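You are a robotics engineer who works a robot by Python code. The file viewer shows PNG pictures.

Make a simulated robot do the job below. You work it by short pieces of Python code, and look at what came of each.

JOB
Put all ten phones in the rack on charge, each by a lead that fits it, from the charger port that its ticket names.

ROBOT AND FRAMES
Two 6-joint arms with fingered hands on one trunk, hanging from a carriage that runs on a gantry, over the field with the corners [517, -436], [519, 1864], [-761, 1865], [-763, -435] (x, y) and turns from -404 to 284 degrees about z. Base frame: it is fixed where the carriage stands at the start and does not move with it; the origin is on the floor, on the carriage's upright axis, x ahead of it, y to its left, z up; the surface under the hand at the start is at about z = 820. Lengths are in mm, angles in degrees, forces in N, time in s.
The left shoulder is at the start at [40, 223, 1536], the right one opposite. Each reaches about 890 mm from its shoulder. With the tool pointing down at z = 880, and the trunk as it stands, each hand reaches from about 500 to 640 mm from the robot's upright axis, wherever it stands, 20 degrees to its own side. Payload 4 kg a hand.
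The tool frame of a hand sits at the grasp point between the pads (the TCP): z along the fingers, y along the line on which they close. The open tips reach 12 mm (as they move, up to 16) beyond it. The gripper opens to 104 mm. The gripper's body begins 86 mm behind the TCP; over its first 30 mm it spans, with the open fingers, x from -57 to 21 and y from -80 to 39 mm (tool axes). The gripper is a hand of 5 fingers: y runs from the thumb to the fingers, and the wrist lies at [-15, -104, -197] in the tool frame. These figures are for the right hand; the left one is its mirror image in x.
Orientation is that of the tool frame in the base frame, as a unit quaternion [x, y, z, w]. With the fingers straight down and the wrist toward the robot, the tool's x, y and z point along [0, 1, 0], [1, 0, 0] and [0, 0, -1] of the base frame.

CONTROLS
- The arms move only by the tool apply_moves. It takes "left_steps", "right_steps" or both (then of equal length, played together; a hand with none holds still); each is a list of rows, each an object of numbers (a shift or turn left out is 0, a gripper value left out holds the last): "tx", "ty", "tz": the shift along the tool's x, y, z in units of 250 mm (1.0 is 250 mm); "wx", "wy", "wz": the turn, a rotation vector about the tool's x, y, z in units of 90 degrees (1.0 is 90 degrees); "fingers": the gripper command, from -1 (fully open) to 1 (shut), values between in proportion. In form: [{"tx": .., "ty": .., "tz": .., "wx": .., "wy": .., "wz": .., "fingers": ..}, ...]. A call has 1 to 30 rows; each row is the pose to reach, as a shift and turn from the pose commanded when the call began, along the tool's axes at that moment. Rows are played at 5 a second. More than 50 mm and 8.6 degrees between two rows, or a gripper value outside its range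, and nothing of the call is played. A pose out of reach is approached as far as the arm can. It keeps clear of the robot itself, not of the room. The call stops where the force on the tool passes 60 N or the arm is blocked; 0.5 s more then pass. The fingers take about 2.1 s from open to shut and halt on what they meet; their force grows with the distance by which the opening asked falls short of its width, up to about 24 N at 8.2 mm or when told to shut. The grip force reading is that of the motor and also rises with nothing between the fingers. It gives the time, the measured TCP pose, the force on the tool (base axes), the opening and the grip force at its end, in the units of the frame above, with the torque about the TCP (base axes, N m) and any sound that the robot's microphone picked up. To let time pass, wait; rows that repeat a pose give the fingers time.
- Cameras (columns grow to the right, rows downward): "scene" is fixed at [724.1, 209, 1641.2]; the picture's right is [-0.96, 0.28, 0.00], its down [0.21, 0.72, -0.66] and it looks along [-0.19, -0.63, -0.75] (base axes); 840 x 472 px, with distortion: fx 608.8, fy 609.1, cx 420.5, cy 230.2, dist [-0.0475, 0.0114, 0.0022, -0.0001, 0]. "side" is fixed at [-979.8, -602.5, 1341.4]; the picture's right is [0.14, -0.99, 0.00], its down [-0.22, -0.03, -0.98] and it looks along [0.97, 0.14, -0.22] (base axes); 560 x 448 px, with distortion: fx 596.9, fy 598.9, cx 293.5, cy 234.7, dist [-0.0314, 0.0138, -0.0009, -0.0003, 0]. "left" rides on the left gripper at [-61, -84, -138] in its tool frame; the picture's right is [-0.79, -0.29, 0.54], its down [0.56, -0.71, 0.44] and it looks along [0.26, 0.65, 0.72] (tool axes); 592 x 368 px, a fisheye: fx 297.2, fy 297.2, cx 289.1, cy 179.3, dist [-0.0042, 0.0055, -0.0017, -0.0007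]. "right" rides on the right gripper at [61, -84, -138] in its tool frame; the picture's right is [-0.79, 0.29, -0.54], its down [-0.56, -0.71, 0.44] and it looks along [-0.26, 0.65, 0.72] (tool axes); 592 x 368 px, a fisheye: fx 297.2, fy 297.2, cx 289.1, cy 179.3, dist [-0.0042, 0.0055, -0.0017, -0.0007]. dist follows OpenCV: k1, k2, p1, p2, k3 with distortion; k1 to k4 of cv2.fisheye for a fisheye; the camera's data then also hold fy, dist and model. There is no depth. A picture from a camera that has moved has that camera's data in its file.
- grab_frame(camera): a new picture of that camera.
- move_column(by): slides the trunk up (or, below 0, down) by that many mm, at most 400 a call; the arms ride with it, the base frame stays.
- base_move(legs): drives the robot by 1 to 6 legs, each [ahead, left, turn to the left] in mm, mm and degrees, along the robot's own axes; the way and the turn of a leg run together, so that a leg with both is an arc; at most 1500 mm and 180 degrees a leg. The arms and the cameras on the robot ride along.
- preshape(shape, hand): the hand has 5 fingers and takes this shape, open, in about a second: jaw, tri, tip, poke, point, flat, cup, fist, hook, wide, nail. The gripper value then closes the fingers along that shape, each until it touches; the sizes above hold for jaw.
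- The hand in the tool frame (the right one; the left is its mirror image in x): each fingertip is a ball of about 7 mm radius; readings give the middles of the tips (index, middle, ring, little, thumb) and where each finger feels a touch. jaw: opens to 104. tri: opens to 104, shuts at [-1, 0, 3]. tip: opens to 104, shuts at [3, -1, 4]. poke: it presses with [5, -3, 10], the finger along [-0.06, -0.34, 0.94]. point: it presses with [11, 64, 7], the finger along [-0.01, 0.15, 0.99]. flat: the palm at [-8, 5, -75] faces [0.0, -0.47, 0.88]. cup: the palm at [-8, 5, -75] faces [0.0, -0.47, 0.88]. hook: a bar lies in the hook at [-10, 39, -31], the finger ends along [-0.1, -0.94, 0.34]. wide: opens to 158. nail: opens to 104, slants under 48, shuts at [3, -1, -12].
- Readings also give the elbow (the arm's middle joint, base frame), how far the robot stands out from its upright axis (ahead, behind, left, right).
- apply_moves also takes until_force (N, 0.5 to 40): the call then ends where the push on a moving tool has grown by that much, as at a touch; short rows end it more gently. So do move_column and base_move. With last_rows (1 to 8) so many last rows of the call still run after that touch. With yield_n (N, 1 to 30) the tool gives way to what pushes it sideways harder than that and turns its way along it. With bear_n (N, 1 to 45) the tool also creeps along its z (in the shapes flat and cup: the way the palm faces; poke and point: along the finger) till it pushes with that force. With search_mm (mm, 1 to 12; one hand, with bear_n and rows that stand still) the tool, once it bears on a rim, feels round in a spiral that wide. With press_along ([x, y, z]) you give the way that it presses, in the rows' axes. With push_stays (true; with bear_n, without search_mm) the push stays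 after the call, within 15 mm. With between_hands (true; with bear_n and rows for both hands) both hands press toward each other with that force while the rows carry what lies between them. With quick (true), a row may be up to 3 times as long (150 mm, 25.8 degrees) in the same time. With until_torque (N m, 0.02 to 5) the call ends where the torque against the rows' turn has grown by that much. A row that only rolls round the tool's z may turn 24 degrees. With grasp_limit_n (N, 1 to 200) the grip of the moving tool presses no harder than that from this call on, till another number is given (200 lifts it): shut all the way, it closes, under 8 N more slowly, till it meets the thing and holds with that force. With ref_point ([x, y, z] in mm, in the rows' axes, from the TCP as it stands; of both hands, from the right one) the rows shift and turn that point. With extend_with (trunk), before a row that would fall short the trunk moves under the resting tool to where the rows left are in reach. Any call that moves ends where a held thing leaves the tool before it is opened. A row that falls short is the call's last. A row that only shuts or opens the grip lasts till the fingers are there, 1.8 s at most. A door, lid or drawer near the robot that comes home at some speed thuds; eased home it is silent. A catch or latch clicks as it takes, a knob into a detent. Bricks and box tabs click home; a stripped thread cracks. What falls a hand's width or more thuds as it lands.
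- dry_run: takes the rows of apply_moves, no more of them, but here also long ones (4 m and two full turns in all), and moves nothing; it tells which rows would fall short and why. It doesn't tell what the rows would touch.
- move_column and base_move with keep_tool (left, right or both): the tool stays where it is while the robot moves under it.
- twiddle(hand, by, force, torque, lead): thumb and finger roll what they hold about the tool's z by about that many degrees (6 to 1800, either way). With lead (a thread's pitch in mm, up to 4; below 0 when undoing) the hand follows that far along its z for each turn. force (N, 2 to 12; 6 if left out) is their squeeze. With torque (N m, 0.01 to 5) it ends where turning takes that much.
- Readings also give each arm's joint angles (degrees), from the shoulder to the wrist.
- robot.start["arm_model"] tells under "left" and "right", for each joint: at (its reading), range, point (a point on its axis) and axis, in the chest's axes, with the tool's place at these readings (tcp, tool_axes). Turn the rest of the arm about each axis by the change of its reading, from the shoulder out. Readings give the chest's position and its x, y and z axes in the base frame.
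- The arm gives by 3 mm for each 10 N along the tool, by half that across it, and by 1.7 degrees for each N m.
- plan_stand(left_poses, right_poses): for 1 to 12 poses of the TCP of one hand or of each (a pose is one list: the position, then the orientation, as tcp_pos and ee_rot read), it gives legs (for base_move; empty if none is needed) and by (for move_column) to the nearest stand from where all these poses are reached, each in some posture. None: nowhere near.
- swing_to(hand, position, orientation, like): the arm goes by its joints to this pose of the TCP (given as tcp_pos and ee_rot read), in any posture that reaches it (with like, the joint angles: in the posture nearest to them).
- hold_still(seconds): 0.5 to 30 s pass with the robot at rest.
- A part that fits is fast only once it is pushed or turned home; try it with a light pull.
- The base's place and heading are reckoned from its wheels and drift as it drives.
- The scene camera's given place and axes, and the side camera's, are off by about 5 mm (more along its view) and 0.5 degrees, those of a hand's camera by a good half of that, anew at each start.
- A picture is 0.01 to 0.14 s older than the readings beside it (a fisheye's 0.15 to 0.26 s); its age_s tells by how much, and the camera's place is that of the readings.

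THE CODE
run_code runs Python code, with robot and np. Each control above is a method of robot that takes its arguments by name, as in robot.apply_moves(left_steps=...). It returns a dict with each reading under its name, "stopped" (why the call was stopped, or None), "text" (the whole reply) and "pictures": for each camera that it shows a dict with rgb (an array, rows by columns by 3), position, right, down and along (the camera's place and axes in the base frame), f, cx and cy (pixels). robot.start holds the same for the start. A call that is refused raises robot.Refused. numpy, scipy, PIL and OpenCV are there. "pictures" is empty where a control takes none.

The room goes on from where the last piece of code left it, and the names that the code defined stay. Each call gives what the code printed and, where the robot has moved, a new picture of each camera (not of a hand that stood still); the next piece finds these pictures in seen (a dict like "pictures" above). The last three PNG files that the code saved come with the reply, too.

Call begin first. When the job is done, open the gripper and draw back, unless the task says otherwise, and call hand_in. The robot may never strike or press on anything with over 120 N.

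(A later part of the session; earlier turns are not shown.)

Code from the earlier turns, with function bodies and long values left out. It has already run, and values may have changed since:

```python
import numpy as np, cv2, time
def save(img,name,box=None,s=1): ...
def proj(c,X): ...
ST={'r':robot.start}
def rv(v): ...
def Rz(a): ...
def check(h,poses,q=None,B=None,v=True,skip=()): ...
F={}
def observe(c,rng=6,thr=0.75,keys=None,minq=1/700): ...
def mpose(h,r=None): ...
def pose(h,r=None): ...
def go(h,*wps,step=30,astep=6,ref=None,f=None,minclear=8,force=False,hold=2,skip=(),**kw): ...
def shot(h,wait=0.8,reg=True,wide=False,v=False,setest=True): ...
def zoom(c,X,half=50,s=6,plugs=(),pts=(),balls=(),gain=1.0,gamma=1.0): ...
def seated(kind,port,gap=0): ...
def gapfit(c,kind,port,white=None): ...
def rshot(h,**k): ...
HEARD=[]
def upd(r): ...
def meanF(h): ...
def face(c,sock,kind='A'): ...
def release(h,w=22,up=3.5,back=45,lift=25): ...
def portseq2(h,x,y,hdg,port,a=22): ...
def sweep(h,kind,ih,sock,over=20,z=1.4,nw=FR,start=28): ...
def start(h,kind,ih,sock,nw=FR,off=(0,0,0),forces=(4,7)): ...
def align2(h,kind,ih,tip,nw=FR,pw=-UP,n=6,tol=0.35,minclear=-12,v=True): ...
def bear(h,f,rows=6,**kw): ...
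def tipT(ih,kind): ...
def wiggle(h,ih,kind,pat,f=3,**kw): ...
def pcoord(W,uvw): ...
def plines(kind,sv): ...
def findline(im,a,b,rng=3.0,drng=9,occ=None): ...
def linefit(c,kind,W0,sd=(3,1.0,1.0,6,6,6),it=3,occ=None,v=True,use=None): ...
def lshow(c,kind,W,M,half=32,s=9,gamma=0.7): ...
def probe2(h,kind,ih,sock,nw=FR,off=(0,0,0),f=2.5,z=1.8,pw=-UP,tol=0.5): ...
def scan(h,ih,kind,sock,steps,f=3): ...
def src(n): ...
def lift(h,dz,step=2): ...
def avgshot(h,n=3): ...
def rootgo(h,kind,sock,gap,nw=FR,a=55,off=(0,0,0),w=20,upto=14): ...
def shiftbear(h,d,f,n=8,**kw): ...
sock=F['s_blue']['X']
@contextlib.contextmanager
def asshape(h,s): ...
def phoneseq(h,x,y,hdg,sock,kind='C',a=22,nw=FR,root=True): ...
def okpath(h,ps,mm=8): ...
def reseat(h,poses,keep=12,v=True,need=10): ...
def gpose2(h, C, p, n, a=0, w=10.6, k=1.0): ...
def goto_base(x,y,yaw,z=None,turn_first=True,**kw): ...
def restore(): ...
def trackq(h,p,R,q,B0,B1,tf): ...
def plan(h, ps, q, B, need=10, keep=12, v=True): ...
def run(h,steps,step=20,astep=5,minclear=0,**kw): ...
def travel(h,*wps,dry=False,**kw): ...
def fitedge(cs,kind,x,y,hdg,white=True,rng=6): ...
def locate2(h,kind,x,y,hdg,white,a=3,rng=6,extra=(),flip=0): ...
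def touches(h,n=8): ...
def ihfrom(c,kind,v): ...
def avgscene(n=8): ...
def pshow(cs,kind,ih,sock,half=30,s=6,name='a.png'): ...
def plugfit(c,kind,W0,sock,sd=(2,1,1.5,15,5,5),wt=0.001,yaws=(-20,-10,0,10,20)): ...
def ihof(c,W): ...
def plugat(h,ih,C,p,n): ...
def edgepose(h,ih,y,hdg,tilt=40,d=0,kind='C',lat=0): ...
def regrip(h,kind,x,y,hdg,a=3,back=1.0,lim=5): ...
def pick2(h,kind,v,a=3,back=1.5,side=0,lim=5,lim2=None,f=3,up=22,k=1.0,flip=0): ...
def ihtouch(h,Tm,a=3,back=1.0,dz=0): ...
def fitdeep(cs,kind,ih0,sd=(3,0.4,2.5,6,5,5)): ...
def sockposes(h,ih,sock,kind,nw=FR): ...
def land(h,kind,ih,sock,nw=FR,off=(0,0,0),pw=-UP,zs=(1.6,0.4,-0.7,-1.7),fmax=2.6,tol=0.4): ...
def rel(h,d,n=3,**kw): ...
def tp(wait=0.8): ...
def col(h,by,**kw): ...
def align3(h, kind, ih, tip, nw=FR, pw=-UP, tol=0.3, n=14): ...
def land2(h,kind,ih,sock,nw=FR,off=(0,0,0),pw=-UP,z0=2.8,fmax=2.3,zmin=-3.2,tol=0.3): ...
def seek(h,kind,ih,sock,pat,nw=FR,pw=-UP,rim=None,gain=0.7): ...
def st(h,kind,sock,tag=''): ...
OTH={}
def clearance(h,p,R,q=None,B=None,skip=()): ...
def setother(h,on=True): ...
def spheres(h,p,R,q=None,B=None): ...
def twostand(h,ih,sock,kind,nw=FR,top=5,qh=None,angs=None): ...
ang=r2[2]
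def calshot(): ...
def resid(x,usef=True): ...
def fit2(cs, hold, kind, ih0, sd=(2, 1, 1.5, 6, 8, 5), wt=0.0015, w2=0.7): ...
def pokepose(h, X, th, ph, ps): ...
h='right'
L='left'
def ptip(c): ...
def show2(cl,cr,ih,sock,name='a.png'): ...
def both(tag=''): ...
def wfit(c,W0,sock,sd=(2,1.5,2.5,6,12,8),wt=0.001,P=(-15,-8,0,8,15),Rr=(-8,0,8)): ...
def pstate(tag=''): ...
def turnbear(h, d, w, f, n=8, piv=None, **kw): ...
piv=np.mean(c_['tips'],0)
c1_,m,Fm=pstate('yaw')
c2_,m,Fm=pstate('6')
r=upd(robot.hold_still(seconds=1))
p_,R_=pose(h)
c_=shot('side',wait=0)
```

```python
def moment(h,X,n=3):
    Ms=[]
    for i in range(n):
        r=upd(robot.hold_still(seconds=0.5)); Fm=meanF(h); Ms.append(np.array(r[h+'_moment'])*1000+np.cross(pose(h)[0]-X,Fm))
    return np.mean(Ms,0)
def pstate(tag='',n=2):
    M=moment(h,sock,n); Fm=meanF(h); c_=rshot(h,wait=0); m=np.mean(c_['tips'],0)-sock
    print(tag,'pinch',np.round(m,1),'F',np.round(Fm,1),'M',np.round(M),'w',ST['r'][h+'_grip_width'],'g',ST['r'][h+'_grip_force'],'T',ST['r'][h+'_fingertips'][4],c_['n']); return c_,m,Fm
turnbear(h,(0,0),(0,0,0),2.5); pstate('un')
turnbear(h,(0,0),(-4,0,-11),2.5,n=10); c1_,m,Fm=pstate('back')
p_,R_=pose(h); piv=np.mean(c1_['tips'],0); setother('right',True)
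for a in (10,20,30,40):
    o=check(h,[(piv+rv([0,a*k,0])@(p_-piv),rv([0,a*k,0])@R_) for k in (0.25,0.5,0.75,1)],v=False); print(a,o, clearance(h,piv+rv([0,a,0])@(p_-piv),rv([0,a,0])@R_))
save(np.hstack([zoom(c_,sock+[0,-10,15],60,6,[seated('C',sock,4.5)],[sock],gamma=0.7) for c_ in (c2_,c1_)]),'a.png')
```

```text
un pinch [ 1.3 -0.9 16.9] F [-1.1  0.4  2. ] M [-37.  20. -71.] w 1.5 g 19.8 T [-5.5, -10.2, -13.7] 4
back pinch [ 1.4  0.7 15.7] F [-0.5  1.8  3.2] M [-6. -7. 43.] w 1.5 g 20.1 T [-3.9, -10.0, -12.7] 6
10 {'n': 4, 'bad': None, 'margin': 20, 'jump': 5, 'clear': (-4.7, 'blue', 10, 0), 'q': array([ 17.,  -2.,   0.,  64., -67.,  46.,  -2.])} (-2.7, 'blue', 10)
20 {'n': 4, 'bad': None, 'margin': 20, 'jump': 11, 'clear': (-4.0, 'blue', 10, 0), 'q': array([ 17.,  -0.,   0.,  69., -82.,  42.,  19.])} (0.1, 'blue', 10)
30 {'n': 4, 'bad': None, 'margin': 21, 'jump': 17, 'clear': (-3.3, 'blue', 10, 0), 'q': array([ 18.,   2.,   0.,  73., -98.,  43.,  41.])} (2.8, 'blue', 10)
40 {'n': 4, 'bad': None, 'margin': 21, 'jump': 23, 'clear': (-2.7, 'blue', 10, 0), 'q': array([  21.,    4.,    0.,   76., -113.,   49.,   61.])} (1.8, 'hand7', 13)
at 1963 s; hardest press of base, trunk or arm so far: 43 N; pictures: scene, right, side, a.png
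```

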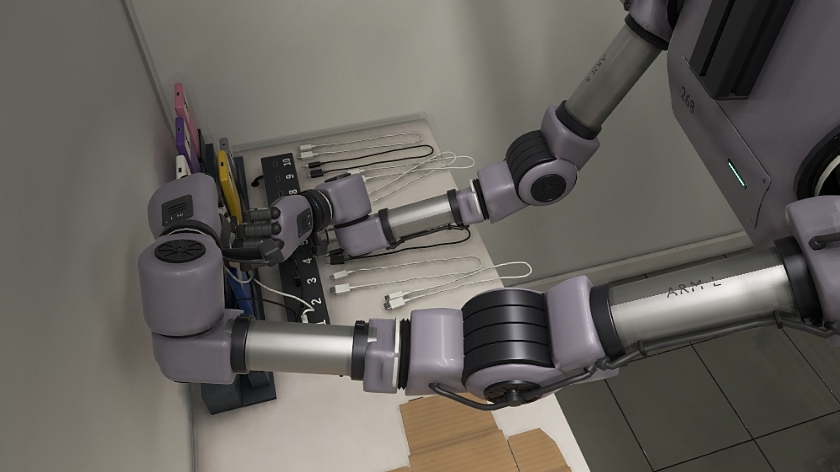

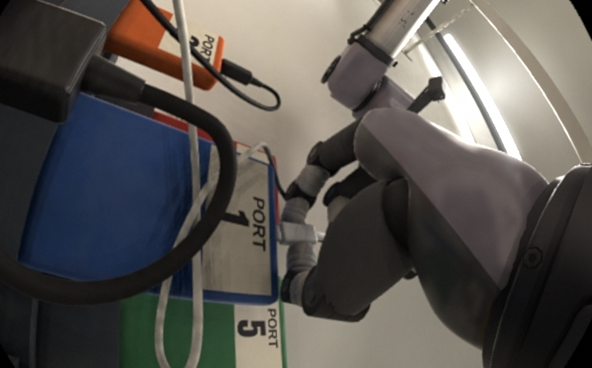

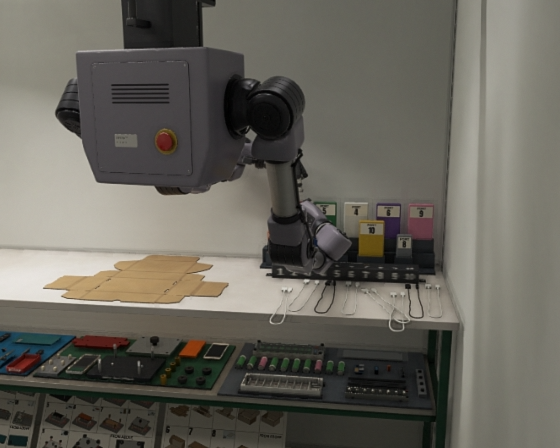

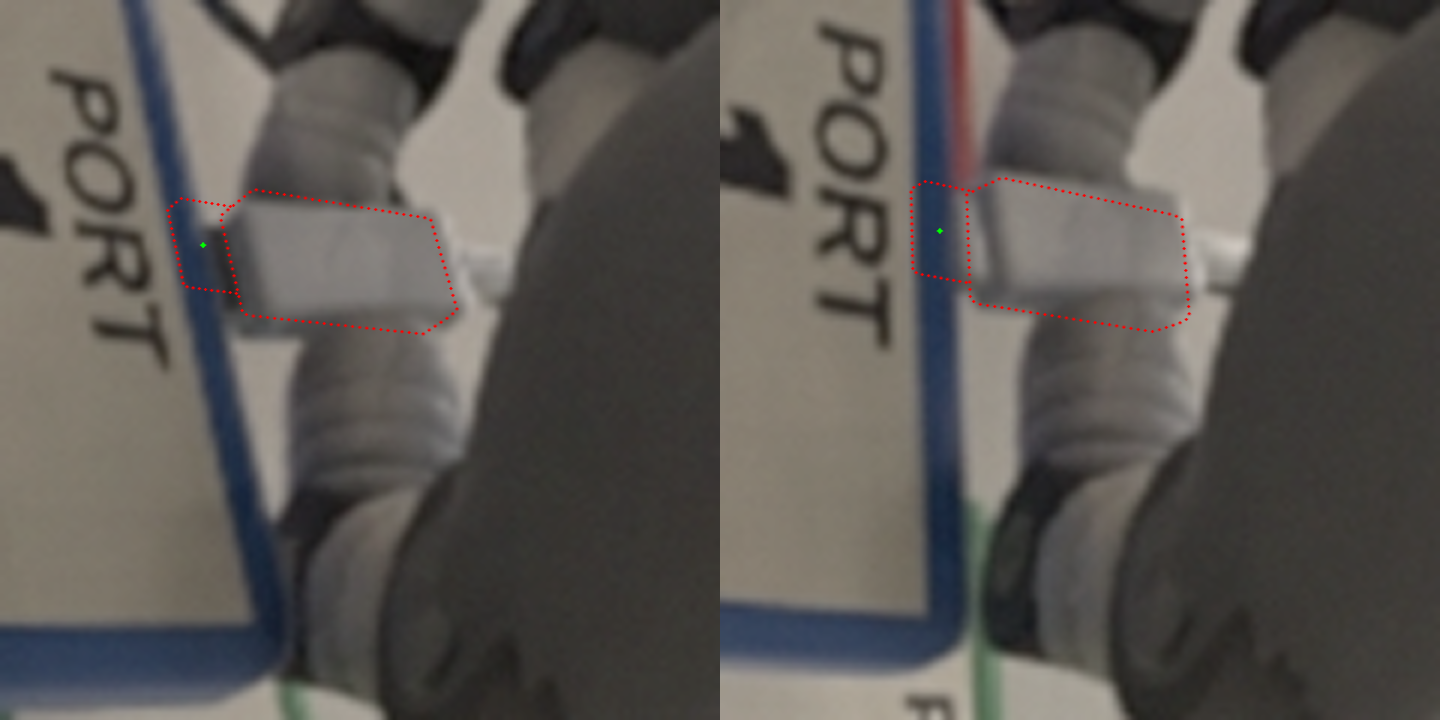

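```python
setother('left',True); go(L,pokepose(L,sock+[-25,70,125],*ang),step=15,minclear=2); setother('right',True)
cs=[]
for k in range(3):
    turnbear(h,(0,0),(0,9.5,1.5),3.0,n=10); c_,m,Fm=pstate('pitch%d'%k); cs.append(c_)
    if Fm[2]<1 or ST['r'][h+'_grip_width']<0.6: break
save(np.hstack([zoom(c_,sock+[0,-10,15],60,5,[seated('C',sock,4.5)],[sock],gamma=0.7) for c_ in cs]),'a.png')
```

```text
pitch0 pinch [ 1.3  0.5 15.3] F [0.1 2.4 3.6] M [-21.  -5.  20.] w 1.6 g 20.1 T [-3.9, -10.0, -12.7] 9
pitch1 pinch [ 0.9  0.  15.2] F [0.9 1.8 3.3] M [ 25. -50.  23.] w 1.6 g 20.0 T [-3.9, -10.0, -12.7] 9
pitch2 pinch [ 3.5  0.1 15.1] F [1.4 1.8 3.4] M [ 20. -31.  24.] w 1.6 g 19.3 T [-3.9, -10.0, -12.7] 9
at 1974 s; hardest press of base, trunk or arm so far: 43 N; pictures: scene, right, left, side, a.png
```

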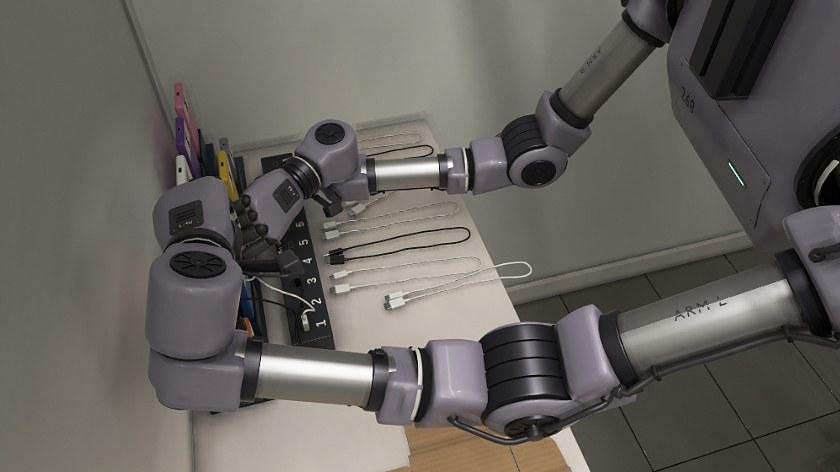

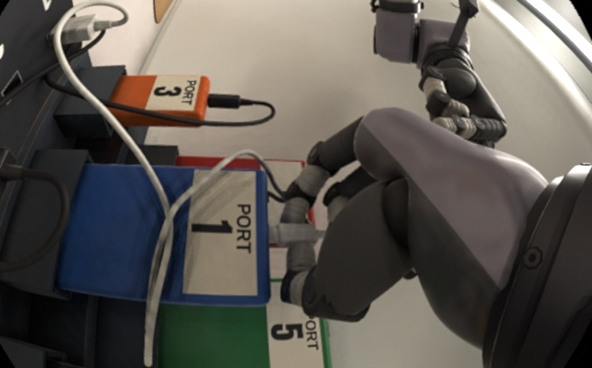

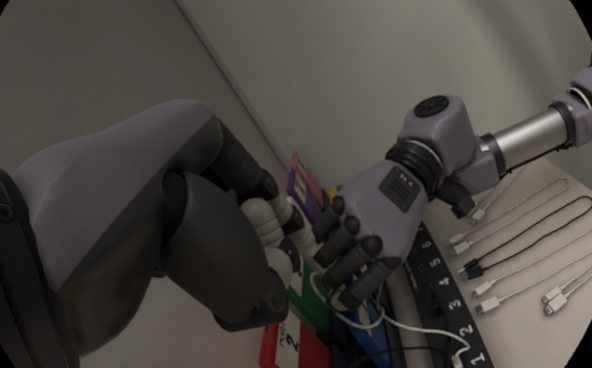

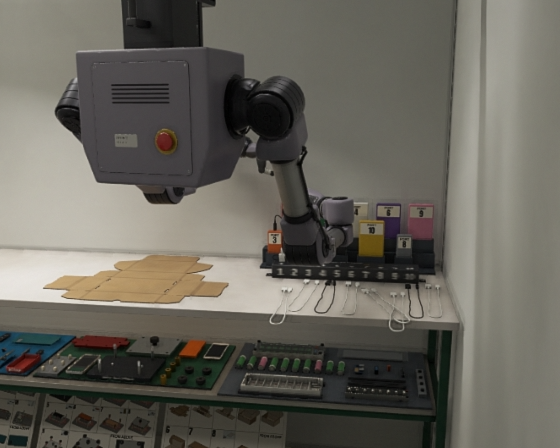

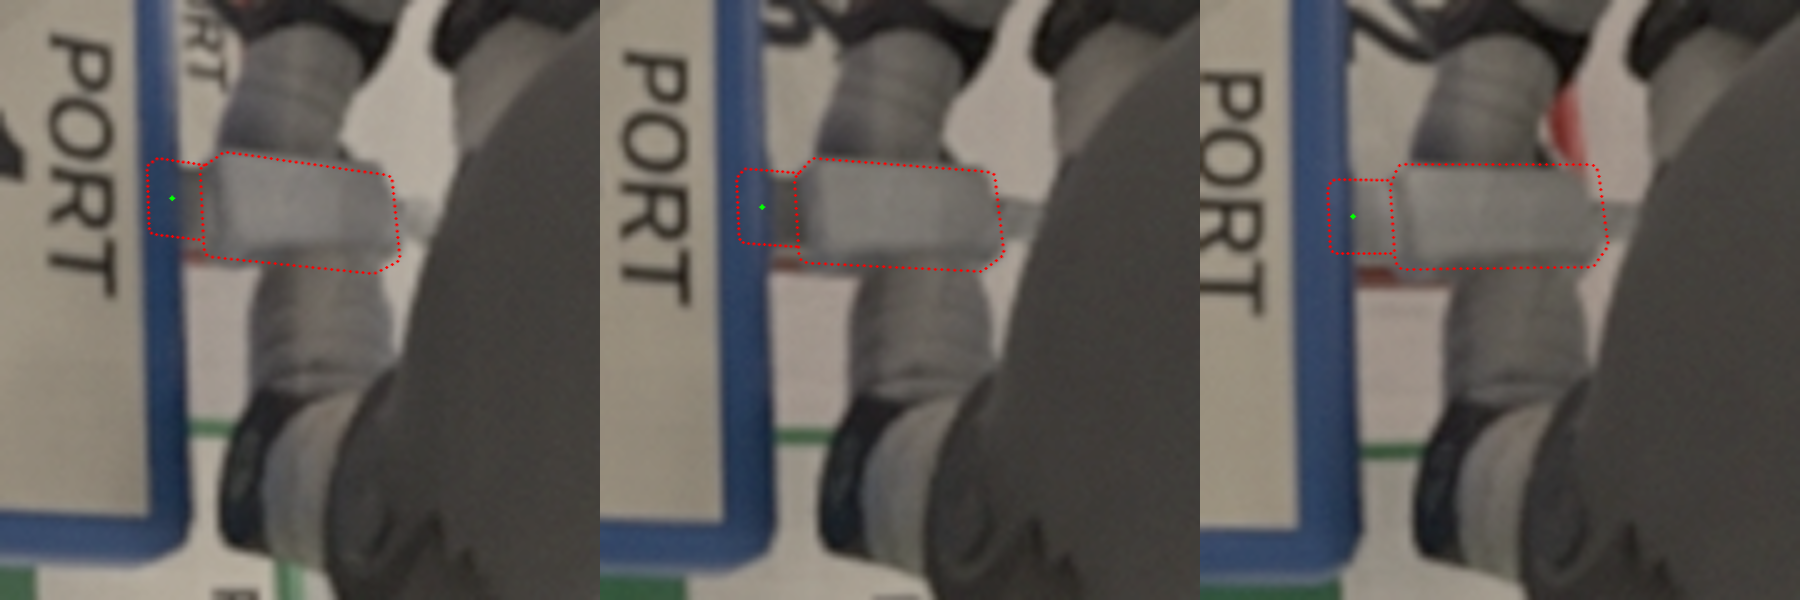

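```python
turnbear(h,(-2.2,-0.2),(2,-2,1.5),3.0,n=10); c_,m,Fm=pstate('centre'); cs=[c_]; n0=len(HEARD)
for f_ in (6,8.5,11):
    turnbear(h,(0,0),(0,0,0),f_); c_,m,Fm=pstate(str(f_),1); cs.append(c_)
    if len(HEARD)>n0 or ST['r'][h+'_grip_width']<0.6 or Fm[2]<f_-3: break
save(np.hstack([zoom(c_,sock+[0,-10,15],50,4,[seated('C',sock,4.5)],[sock],gamma=0.7) for c_ in cs]),'a.png')
```

```text
centre pinch [ 2.5  0.7 15.5] F [2.1 1.1 2.8] M [-10.  19.  -2.] w 1.5 g 20.3 T [-3.9, -10.0, -12.7] 8
6 pinch [ 1.8  0.2 14.9] F [2.8 1.9 5.2] M [-38.  62. -14.] w 1.5 g 20.6 T [-3.9, -10.0, -12.7] 7
8.5 pinch [ 2.7 -0.  14.3] F [3.  1.7 7.6] M [ 4.  1. -6.] w 1.5 g 20.7 T [-5.1, -10.2, -13.1] 8
11 pinch [ 3.7  0.6 14.2] F [ 3.7  2.6 10.6] M [13. 11. -1.] w 1.3 g 20.0 T [-5.6, -9.3, -13.6] 9
at 1984 s; hardest press of base, trunk or arm so far: 43 N; pictures: scene, side, a.png
```

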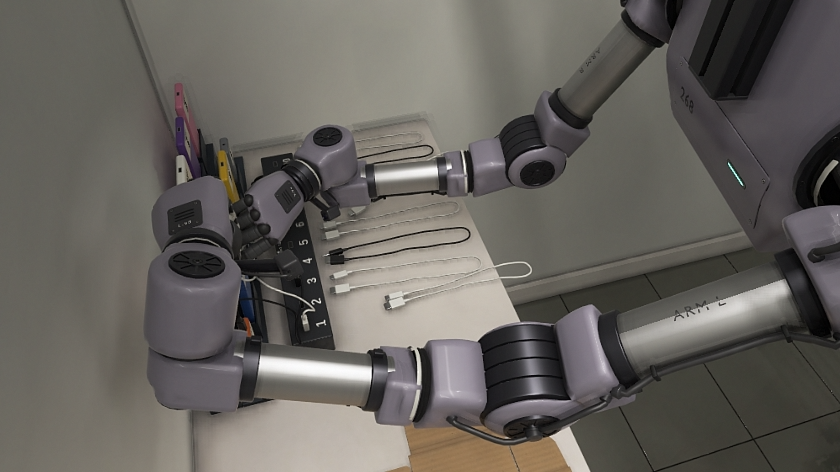

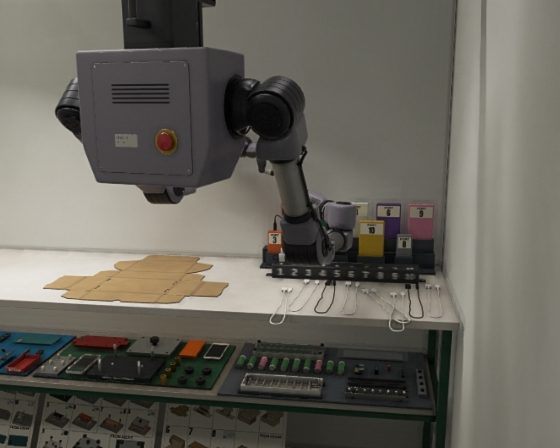

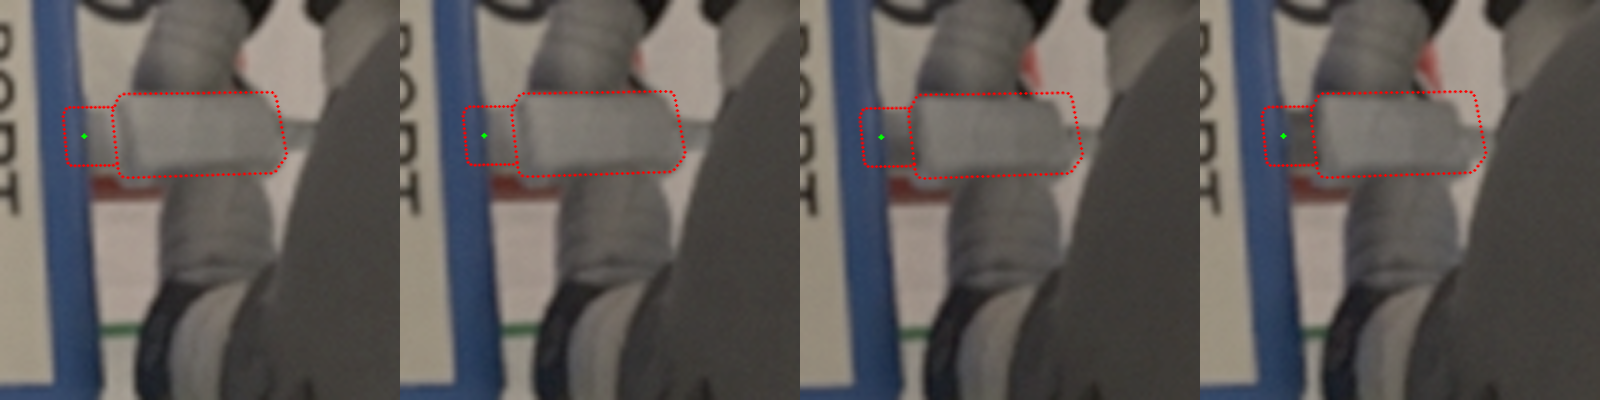

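```python
turnbear(h,(0,0),(0,0,0),4,n=6)
turnbear(h,(-3.0,-1.0),(0,0,0),4,n=8); c_,m,Fm=pstate('shift'); cs=[c_]
turnbear(h,(0,0),(0,0,0),7); c_,m,Fm=pstate('7',1); cs.append(c_)
save(np.hstack([zoom(c_,sock+[0,-5,15],36,8,[seated('C',sock,4.5)],[sock],gamma=0.7) for c_ in cs]),'a.png')
```

```text
shift pinch [-0.8  0.3 15.4] F [3.  2.9 4.5] M [-19.  -2.  11.] w 1.3 g 19.9 T [-4.0, -9.9, -14.2] 9
7 pinch [ 0.4  1.  15.3] F [3.  3.7 6.3] M [-37. -19.   6.] w 1.3 g 19.8 T [-4.2, -8.4, -13.4] 9
at 1991 s; hardest press of base, trunk or arm so far: 43 N; pictures: scene, right, side, a.png
```

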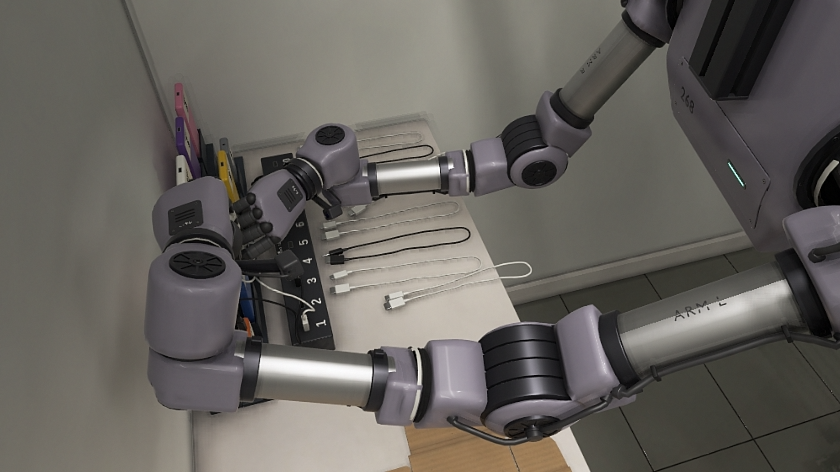

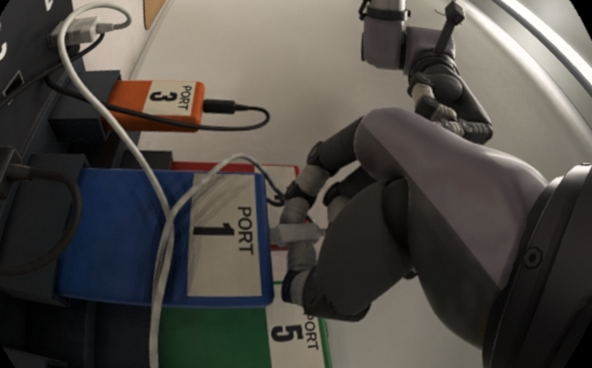

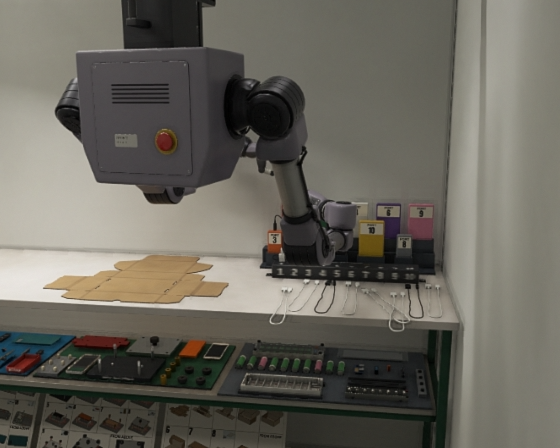

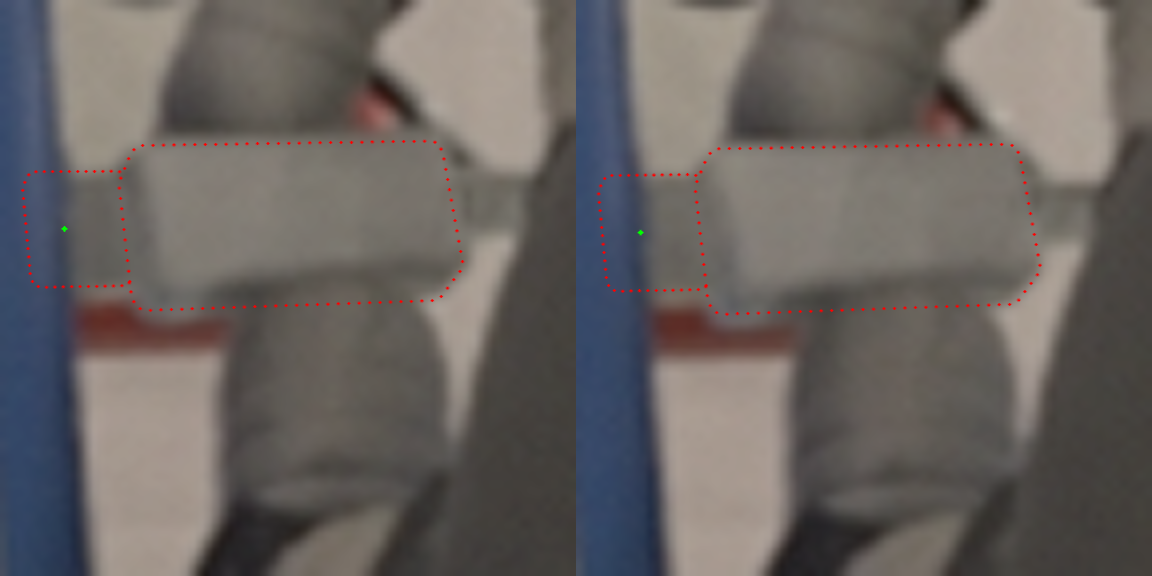

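```python
turnbear(h,(0,0),(0,0,0),4,n=6); c_,m,Fm=pstate('un',1)
p_,R_=pose(h); piv=np.mean(c_['tips'],0); setother('right',True)
for w_ in ([0,10,0],[0,20,0],[8,12,0]):
    o=check(h,[(piv+rv(np.array(w_)*k)@(p_-piv),rv(np.array(w_)*k)@R_) for k in (0.25,0.5,0.75,1)],v=False); print(w_,o, clearance(h,piv+rv(w_)@(p_-piv),rv(w_)@R_))
print(R_)
```

```text
un pinch [-3.3 -0.4 15.4] F [2.6 3.  3.9] M [-16.  36. -26.] w 1.4 g 20.1 T [-4.1, -9.7, -14.1] 9
[0, 10, 0] {'n': 4, 'bad': None, 'margin': 27, 'jump': 5, 'clear': (0.5, 'blue', 10, 0), 'q': array([ 22.,   5.,   0.,  69., -96.,  52.,  46.])} (2.2, 'blue', 10)
[0, 20, 0] {'n': 4, 'bad': None, 'margin': 27, 'jump': 9, 'clear': (1.1, 'blue', 10, 0), 'q': array([  24.,    6.,    0.,   71., -107.,   56.,   62.])} (4.5, 'blue', 10)
[8, 12, 0] {'n': 4, 'bad': None, 'margin': 27, 'jump': 5, 'clear': (-0.1, 'blue', 10, 0), 'q': array([ 22.,   5.,   0.,  67., -90.,  51.,  47.])} (0.4, 'blue', 10)
[[-0.33  0.04  0.94]
 [ 0.41  0.91  0.1 ]
 [-0.85  0.42 -0.32]]
at 1993 s; hardest press of base, trunk or arm so far: 43 N; pictures: scene, side
```

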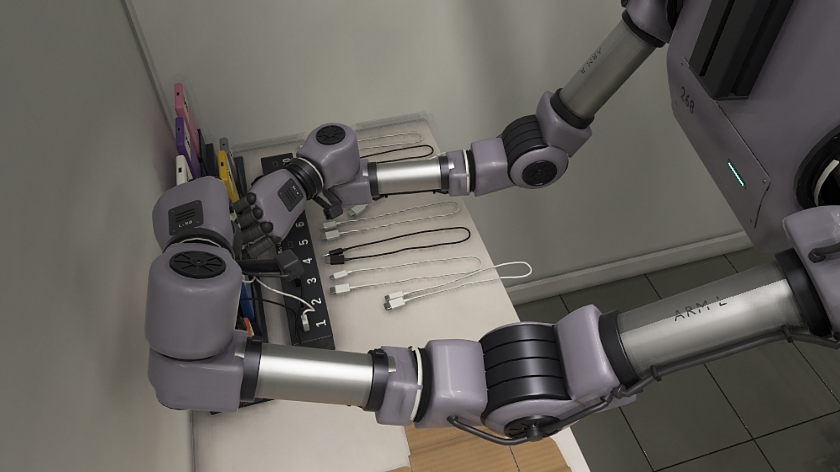

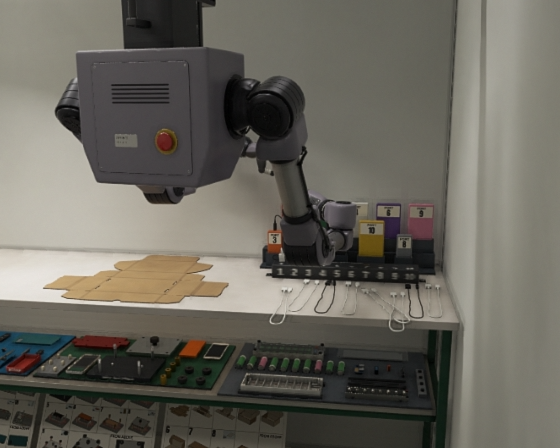

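```python
def pstate(tag='',n=2):
    M=moment(h,sock,n); Fm=meanF(h); c_=rshot(h,wait=0); m=np.mean(c_['tips'],0)-sock; p,R=mpose(h); t_=np.array(c_['ft']); m2=p+R@(t_[0]+t_[4])/2-sock
    print(tag,'pinch',np.round(m,1),'kin',np.round(m2,1),'F',np.round(Fm,1),'M',np.round(M),'w',ST['r'][h+'_grip_width'],'g',ST['r'][h+'_grip_force'],'T',ST['r'][h+'_fingertips'][4],c_['n']); return c_,m,Fm
c_,m,Fm=pstate('now',1); print([(o[0],round(o[2],2),np.round(o[1]-proj(c_,F[o[0]]['X']),1).tolist()) for o in observe(c_,4,0.7)])
cs=[c_]
for k in range(2):
    turnbear(h,(1.0,0),(2,12,0),4.0,n=10); c_,m,Fm=pstate('pitch%d'%k); cs.append(c_)
    if Fm[2]<1 or ST['r'][h+'_grip_width']<0.6: break
save(np.hstack([zoom(c_,sock+[0,-8,15],45,6,[seated('C',sock,4.5)],[sock],gamma=0.7) for c_ in cs]),'a.png')
```

```text
now pinch [-3.3 -0.4 15.4] kin [-0.6 -0.9 18.6] F [2.6 2.7 3.7] M [ -2.  21. -18.] w 1.4 g 20.0 T [-4.1, -9.7, -14.1] 9
[('p2', 0.72, [-1.2, 2.2]), ('t_orange', 0.98, [-0.0, -0.0]), ('t_blue', 0.95, [0.5, -0.1]), ('1_orange', 0.97, [-0.7, -0.3]), ('3_orange', 0.93, [0.6, -1.3]), ('u_orange', 0.98, [-0.0, -0.0]), ('v_orange', 0.98, [-0.1, -0.2]), ('w_orange', 0.99, [0.1, 0.1]), ('0_blue', 0.86, [0.7, -0.4]), ('1_blue', 0.99, [-1.0, 2.6]), ('2_blue', 0.89, [6.4, 3.9]), ('3_blue', 0.99, [-1.9, 1.7]), ('u_blue', 0.95, [0.2, -0.1]), ('v_blue', 0.96, [-0.1, 0.3]), ('w_blue', 0.97, [-0.7, 0.1]), ('v_green', 0.97, [-0.0, 0.1])]
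pitch0 pinch [ 1.4  1.2 15.7] kin [ 0.8 -1.8 17.3] F [3.5 2.1 2.8] M [-20.  10.  -9.] w 1.4 g 19.9 T [-4.1, -9.7, -14.1] 10
pitch1 pinch [ 0.8  0.2 16.4] kin [ 2.2 -0.9 17.1] F [4.2 1.1 2.6] M [-20.  10.  37.] w 1.6 g 19.6 T [-4.6, -9.0, -13.6] 10
at 2000 s; hardest press of base, trunk or arm so far: 43 N; pictures: scene, right, side, a.png
```

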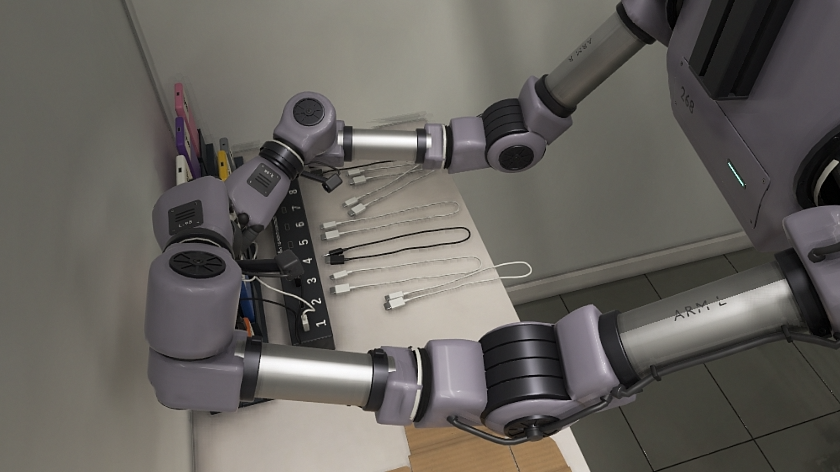

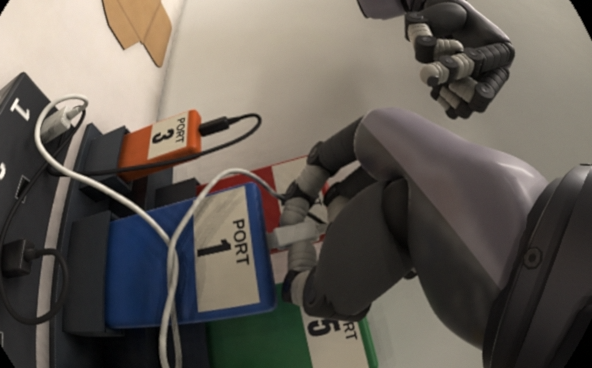

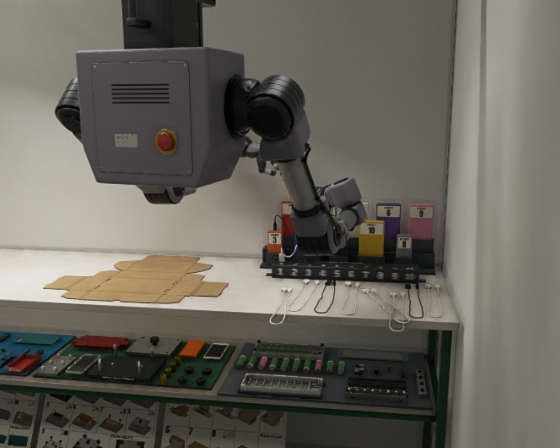

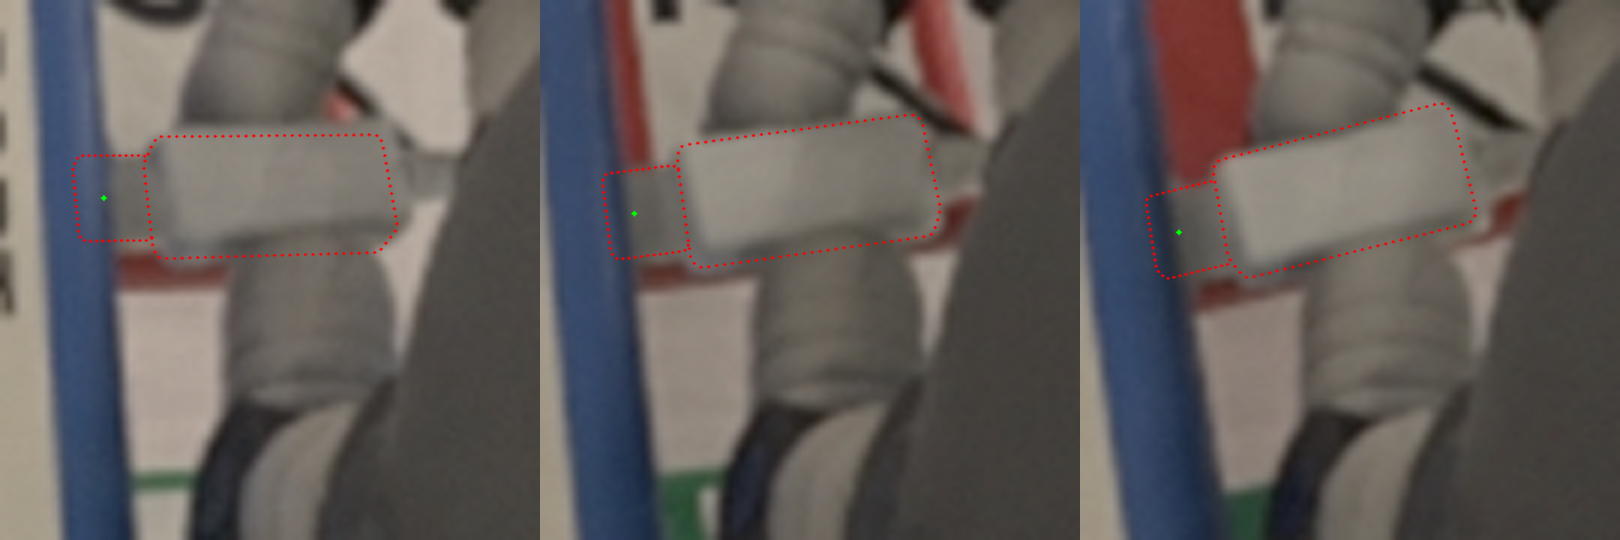

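```python
turnbear(h,(-0.5,0),(2,-9,2),4.0,n=10); c_,m,Fm=pstate('back'); cs=[c_]; n0=len(HEARD)
for f_ in (7,10):
    turnbear(h,(-0.7,0),(0,0,0),f_); c_,m,Fm=pstate(str(f_),1); cs.append(c_)
    if len(HEARD)>n0 or ST['r'][h+'_grip_width']<0.6 or Fm[2]<f_-3: break
save(np.hstack([zoom(c_,sock+[0,-8,15],45,6,[seated('C',sock,4.5)],[sock],gamma=0.7) for c_ in cs]),'a.png')
```

```text
back pinch [ 0.1 -0.5 15.8] kin [ 1.3 -1.3 17.6] F [1.9 2.2 4.3] M [-65.  15.   7.] w 1.7 g 19.9 T [-4.6, -9.0, -13.6] 10
7 pinch [-0.3 -0.5 15.3] kin [ 1.  -1.1 17. ] F [3.1 2.  7.6] M [-37.  16.   1.] w 1.7 g 19.9 T [-4.6, -9.0, -13.6] 10
10 pinch [-0.5 -0.5 14.7] kin [ 1.1 -1.6 14.7] F [3.2 2.8 9.3] M [-33. -11.  12.] w 1.7 g 19.9 T [-4.6, -9.0, -13.6] 10
at 2008 s; hardest press of base, trunk or arm so far: 43 N; pictures: scene, right, side, a.png
```

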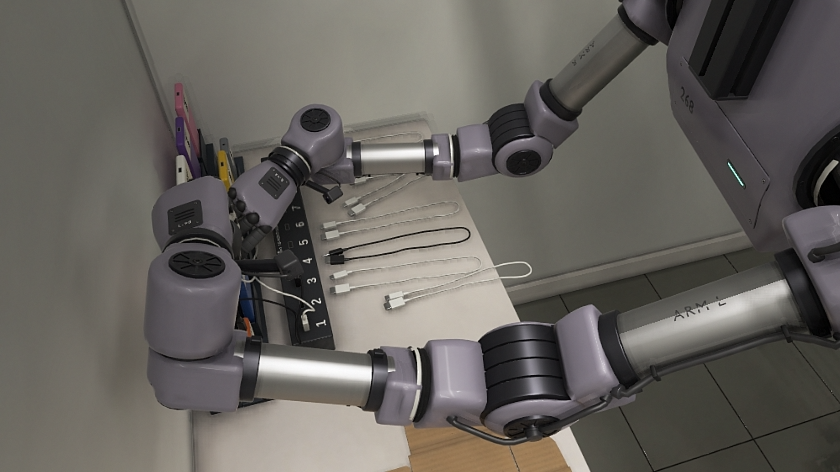

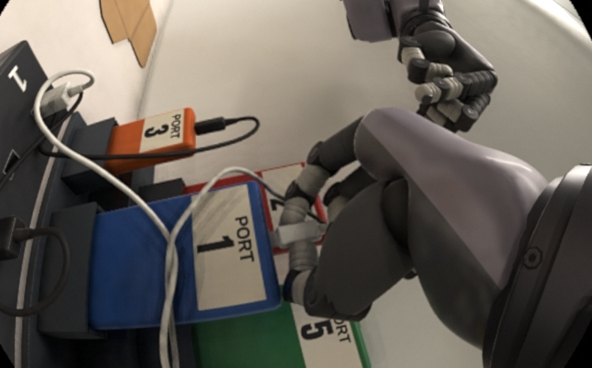

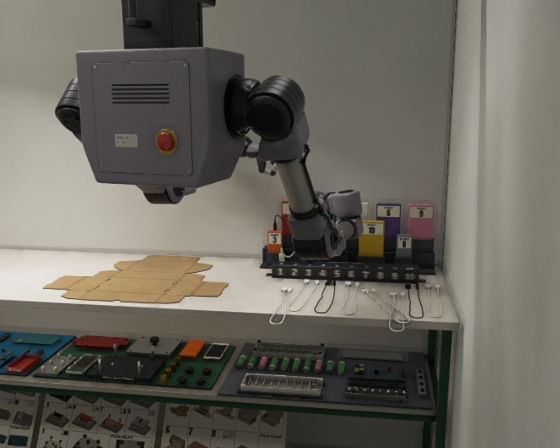

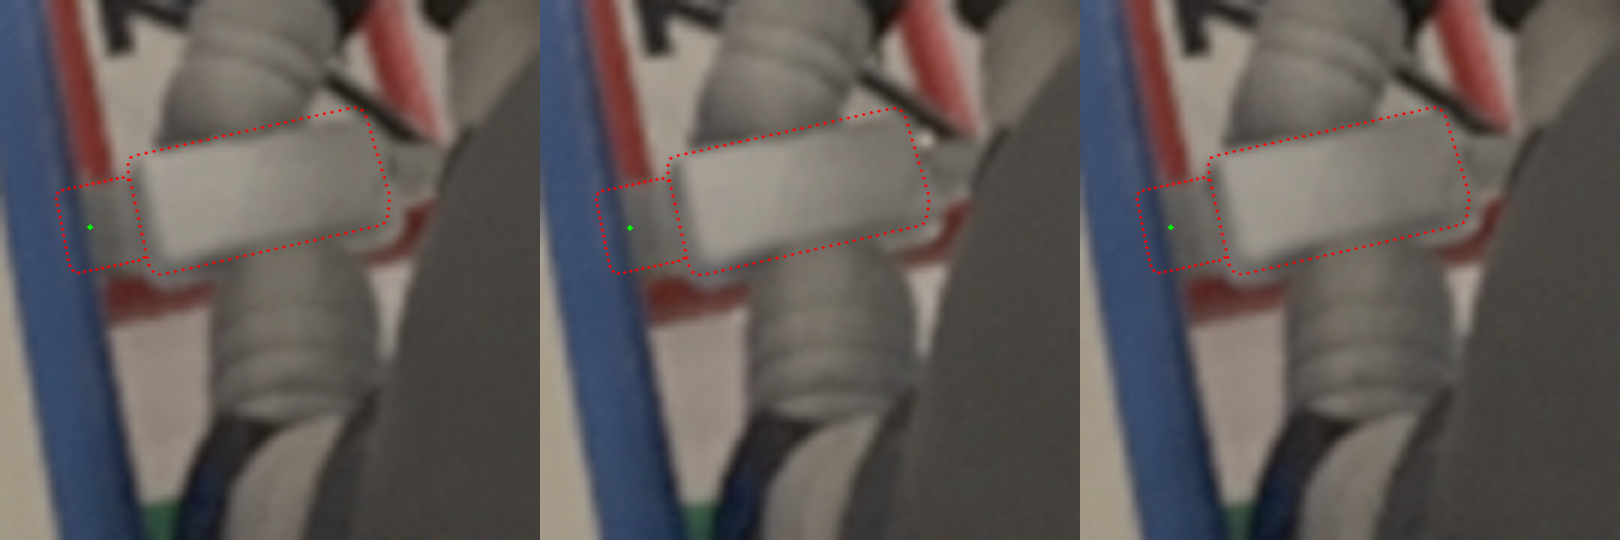

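```python
cs=[]; n0=len(HEARD)
for f_ in (12,14.5,17):
    turnbear(h,(-0.3,0.3),(1,-1.5,0),f_); c_,m,Fm=pstate(str(f_),1); cs.append(c_)
    if len(HEARD)>n0 or ST['r'][h+'_grip_width']<0.6 or Fm[2]<f_-3: break
save(np.hstack([zoom(c_,sock+[0,-8,15],45,6,[seated('C',sock,4.5)],[sock],gamma=0.7) for c_ in cs]),'a.png')
```

```text
12 pinch [-0.6  0.  13.9] kin [ 0.5 -1.  14.7] F [ 2.8  3.7 11.7] M [-13.   8. -29.] w 1.6 g 19.7 T [-5.3, -7.7, -14.6] 10
>> heard: snap t 2012.2
14.5 pinch [-1.2  0.2 11.4] kin [-0.5 -0.1 13.5] F [ 0.9  4.4 13.6] M [-165.   21.  -44.] w 1.2 g 20.4 T [-6.5, -6.9, -16.0] 10
at 2013 s; hardest press of base, trunk or arm so far: 43 N; pictures: scene, right, side, a.png
```

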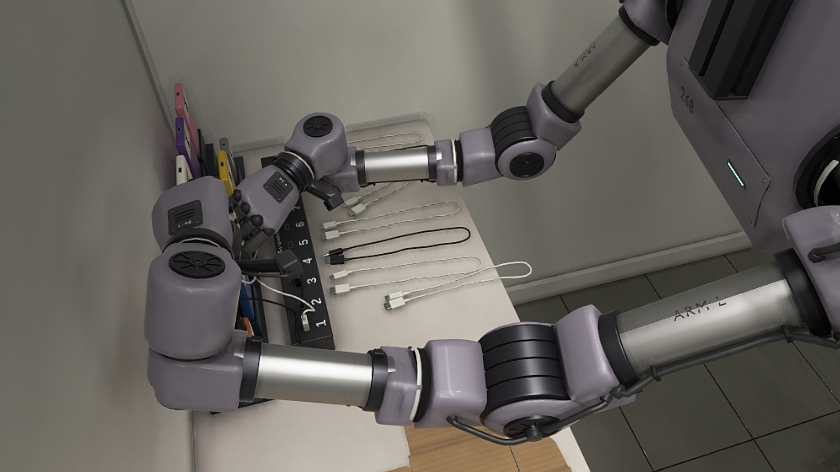

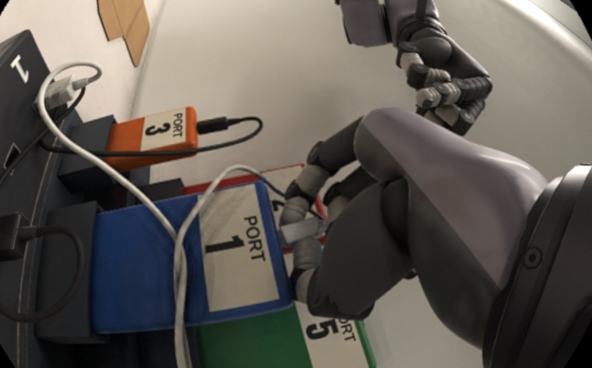

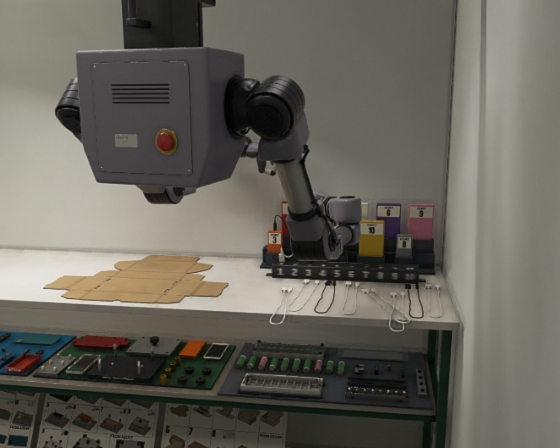

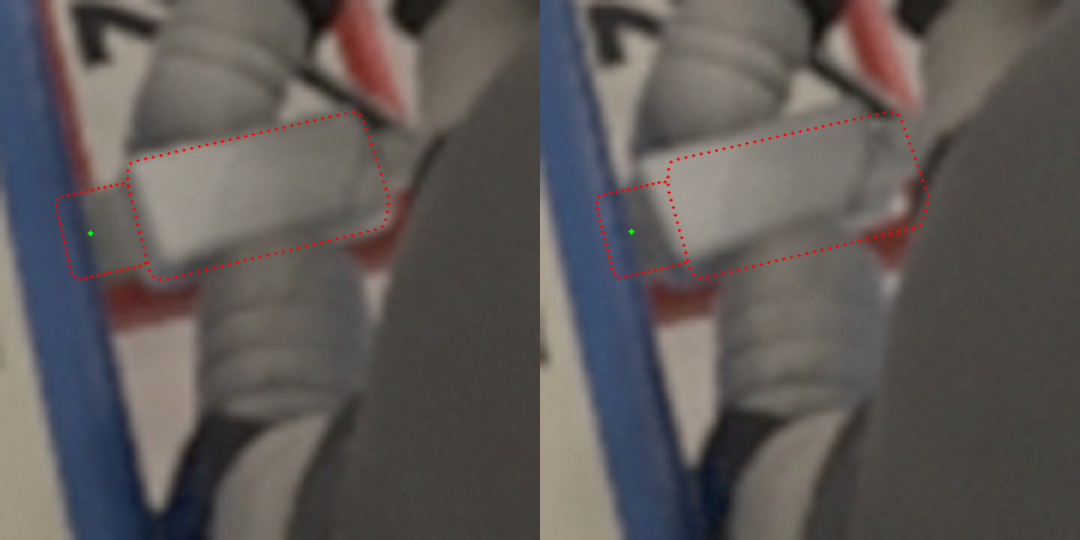

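```python
print(src('release')); print(src('fw'))
turnbear(h,(0,0),(0,0,0),2,n=6); pstate('un',1)
```

```text
#93 def release(h,w=22,up=3.5,back=45,lift=25):
    EST[h]=None; p,R=pose(h); go(h,(p+[0,0,up],R),step=1.5,minclear=-14)
    for k in range(3):
        fingers(h,fw(w),3); t=np.array(ST['r'][h+'_fingertips'])
        if t[0,1]-t[4,1]>w+10.5: break
    else: tinfo(h); raise RuntimeError('fingers did not open')
    tinfo(h); p,R=pose(h); d=unit([R[0,2],R[1,2],0])
    r=go(h,(p-d*22+[0,0,5],R),step=4,minclear=-14,until_force=4)
    if r['stopped']: raise RuntimeError('caught on the way back')
    go(h,(p-d*back+[0,0,lift],R),step=8,minclear=-14)

#20 def fw(w): return 1-w/52.

un pinch [-2.5 -0.2 12.3] kin [-1.4 -0.6 14.4] F [2.4 2.1 2. ] M [ 6. 10. 27.] w 0.6 g 20.3 T [-5.6, -8.1, -15.5] 10
at 2015 s; hardest press of base, trunk or arm so far: 43 N; pictures: scene, side
```

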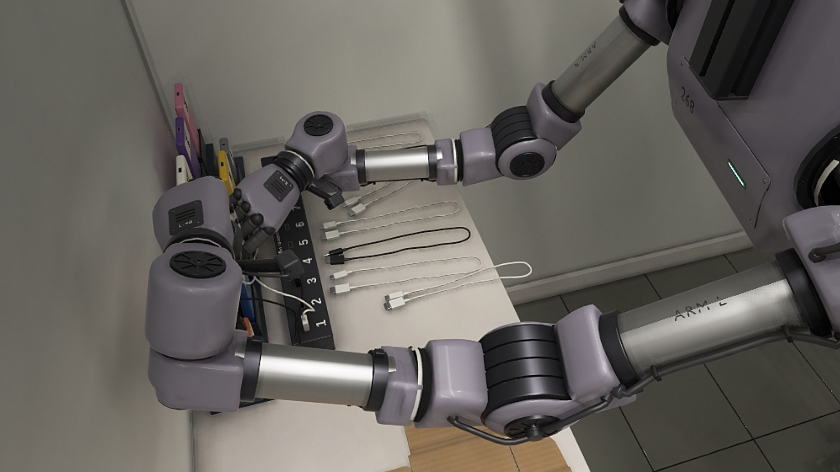

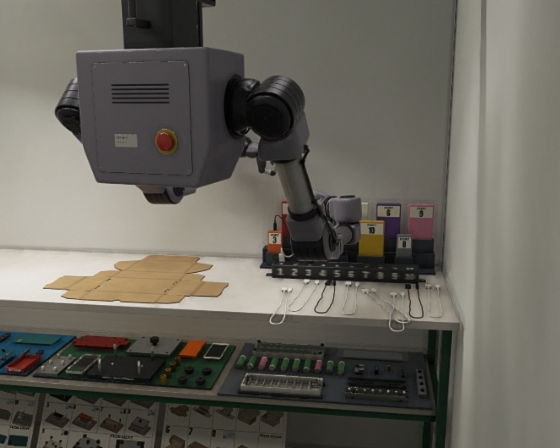

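```python
release(h,w=15,up=1.5,back=45,lift=20)
c_=avgshot(h); print(c_['n'],gapfit(c_,'C',sock,True),gapfit(c_,'C',sock))
print([(o[0],round(o[2],2),np.round(o[1]-proj(c_,F[o[0]]['X']),1).tolist()) for o in observe(c_,4,0.8) if 'blue' in o[0]])
save(np.hstack([zoom(c_,sock+[0,0,10],30,9,[seated('C',sock,1.5)],[sock],gamma=0.7),zoom(c_,sock+[0,0,10],30,9,gamma=0.7)]),'a.png')
```

```text
r w 17.0 g 0.0 F [1.97, 1.59, 7.63] I [7.0, 13.5, -11.9] T [-0.2, -13.8, -14.4] touch [None, None, None, None, [2.6, -40.0, -15.1]] [] 
16 2.25 2.25
[('t_blue', 0.98, [0.1, -0.1]), ('0_blue', 0.99, [-0.1, -0.2]), ('1_blue', 1.0, [-0.1, 0.5]), ('2_blue', 0.93, [-1.9, -2.2]), ('3_blue', 1.0, [0.1, 0.2]), ('u_blue', 0.99, [-0.0, -0.0]), ('v_blue', 0.98, [0.1, -0.1]), ('w_blue', 0.99, [0.0, -0.0])]
at 2021 s; hardest press of base, trunk or arm so far: 43 N; pictures: scene, right, side, a.png
```

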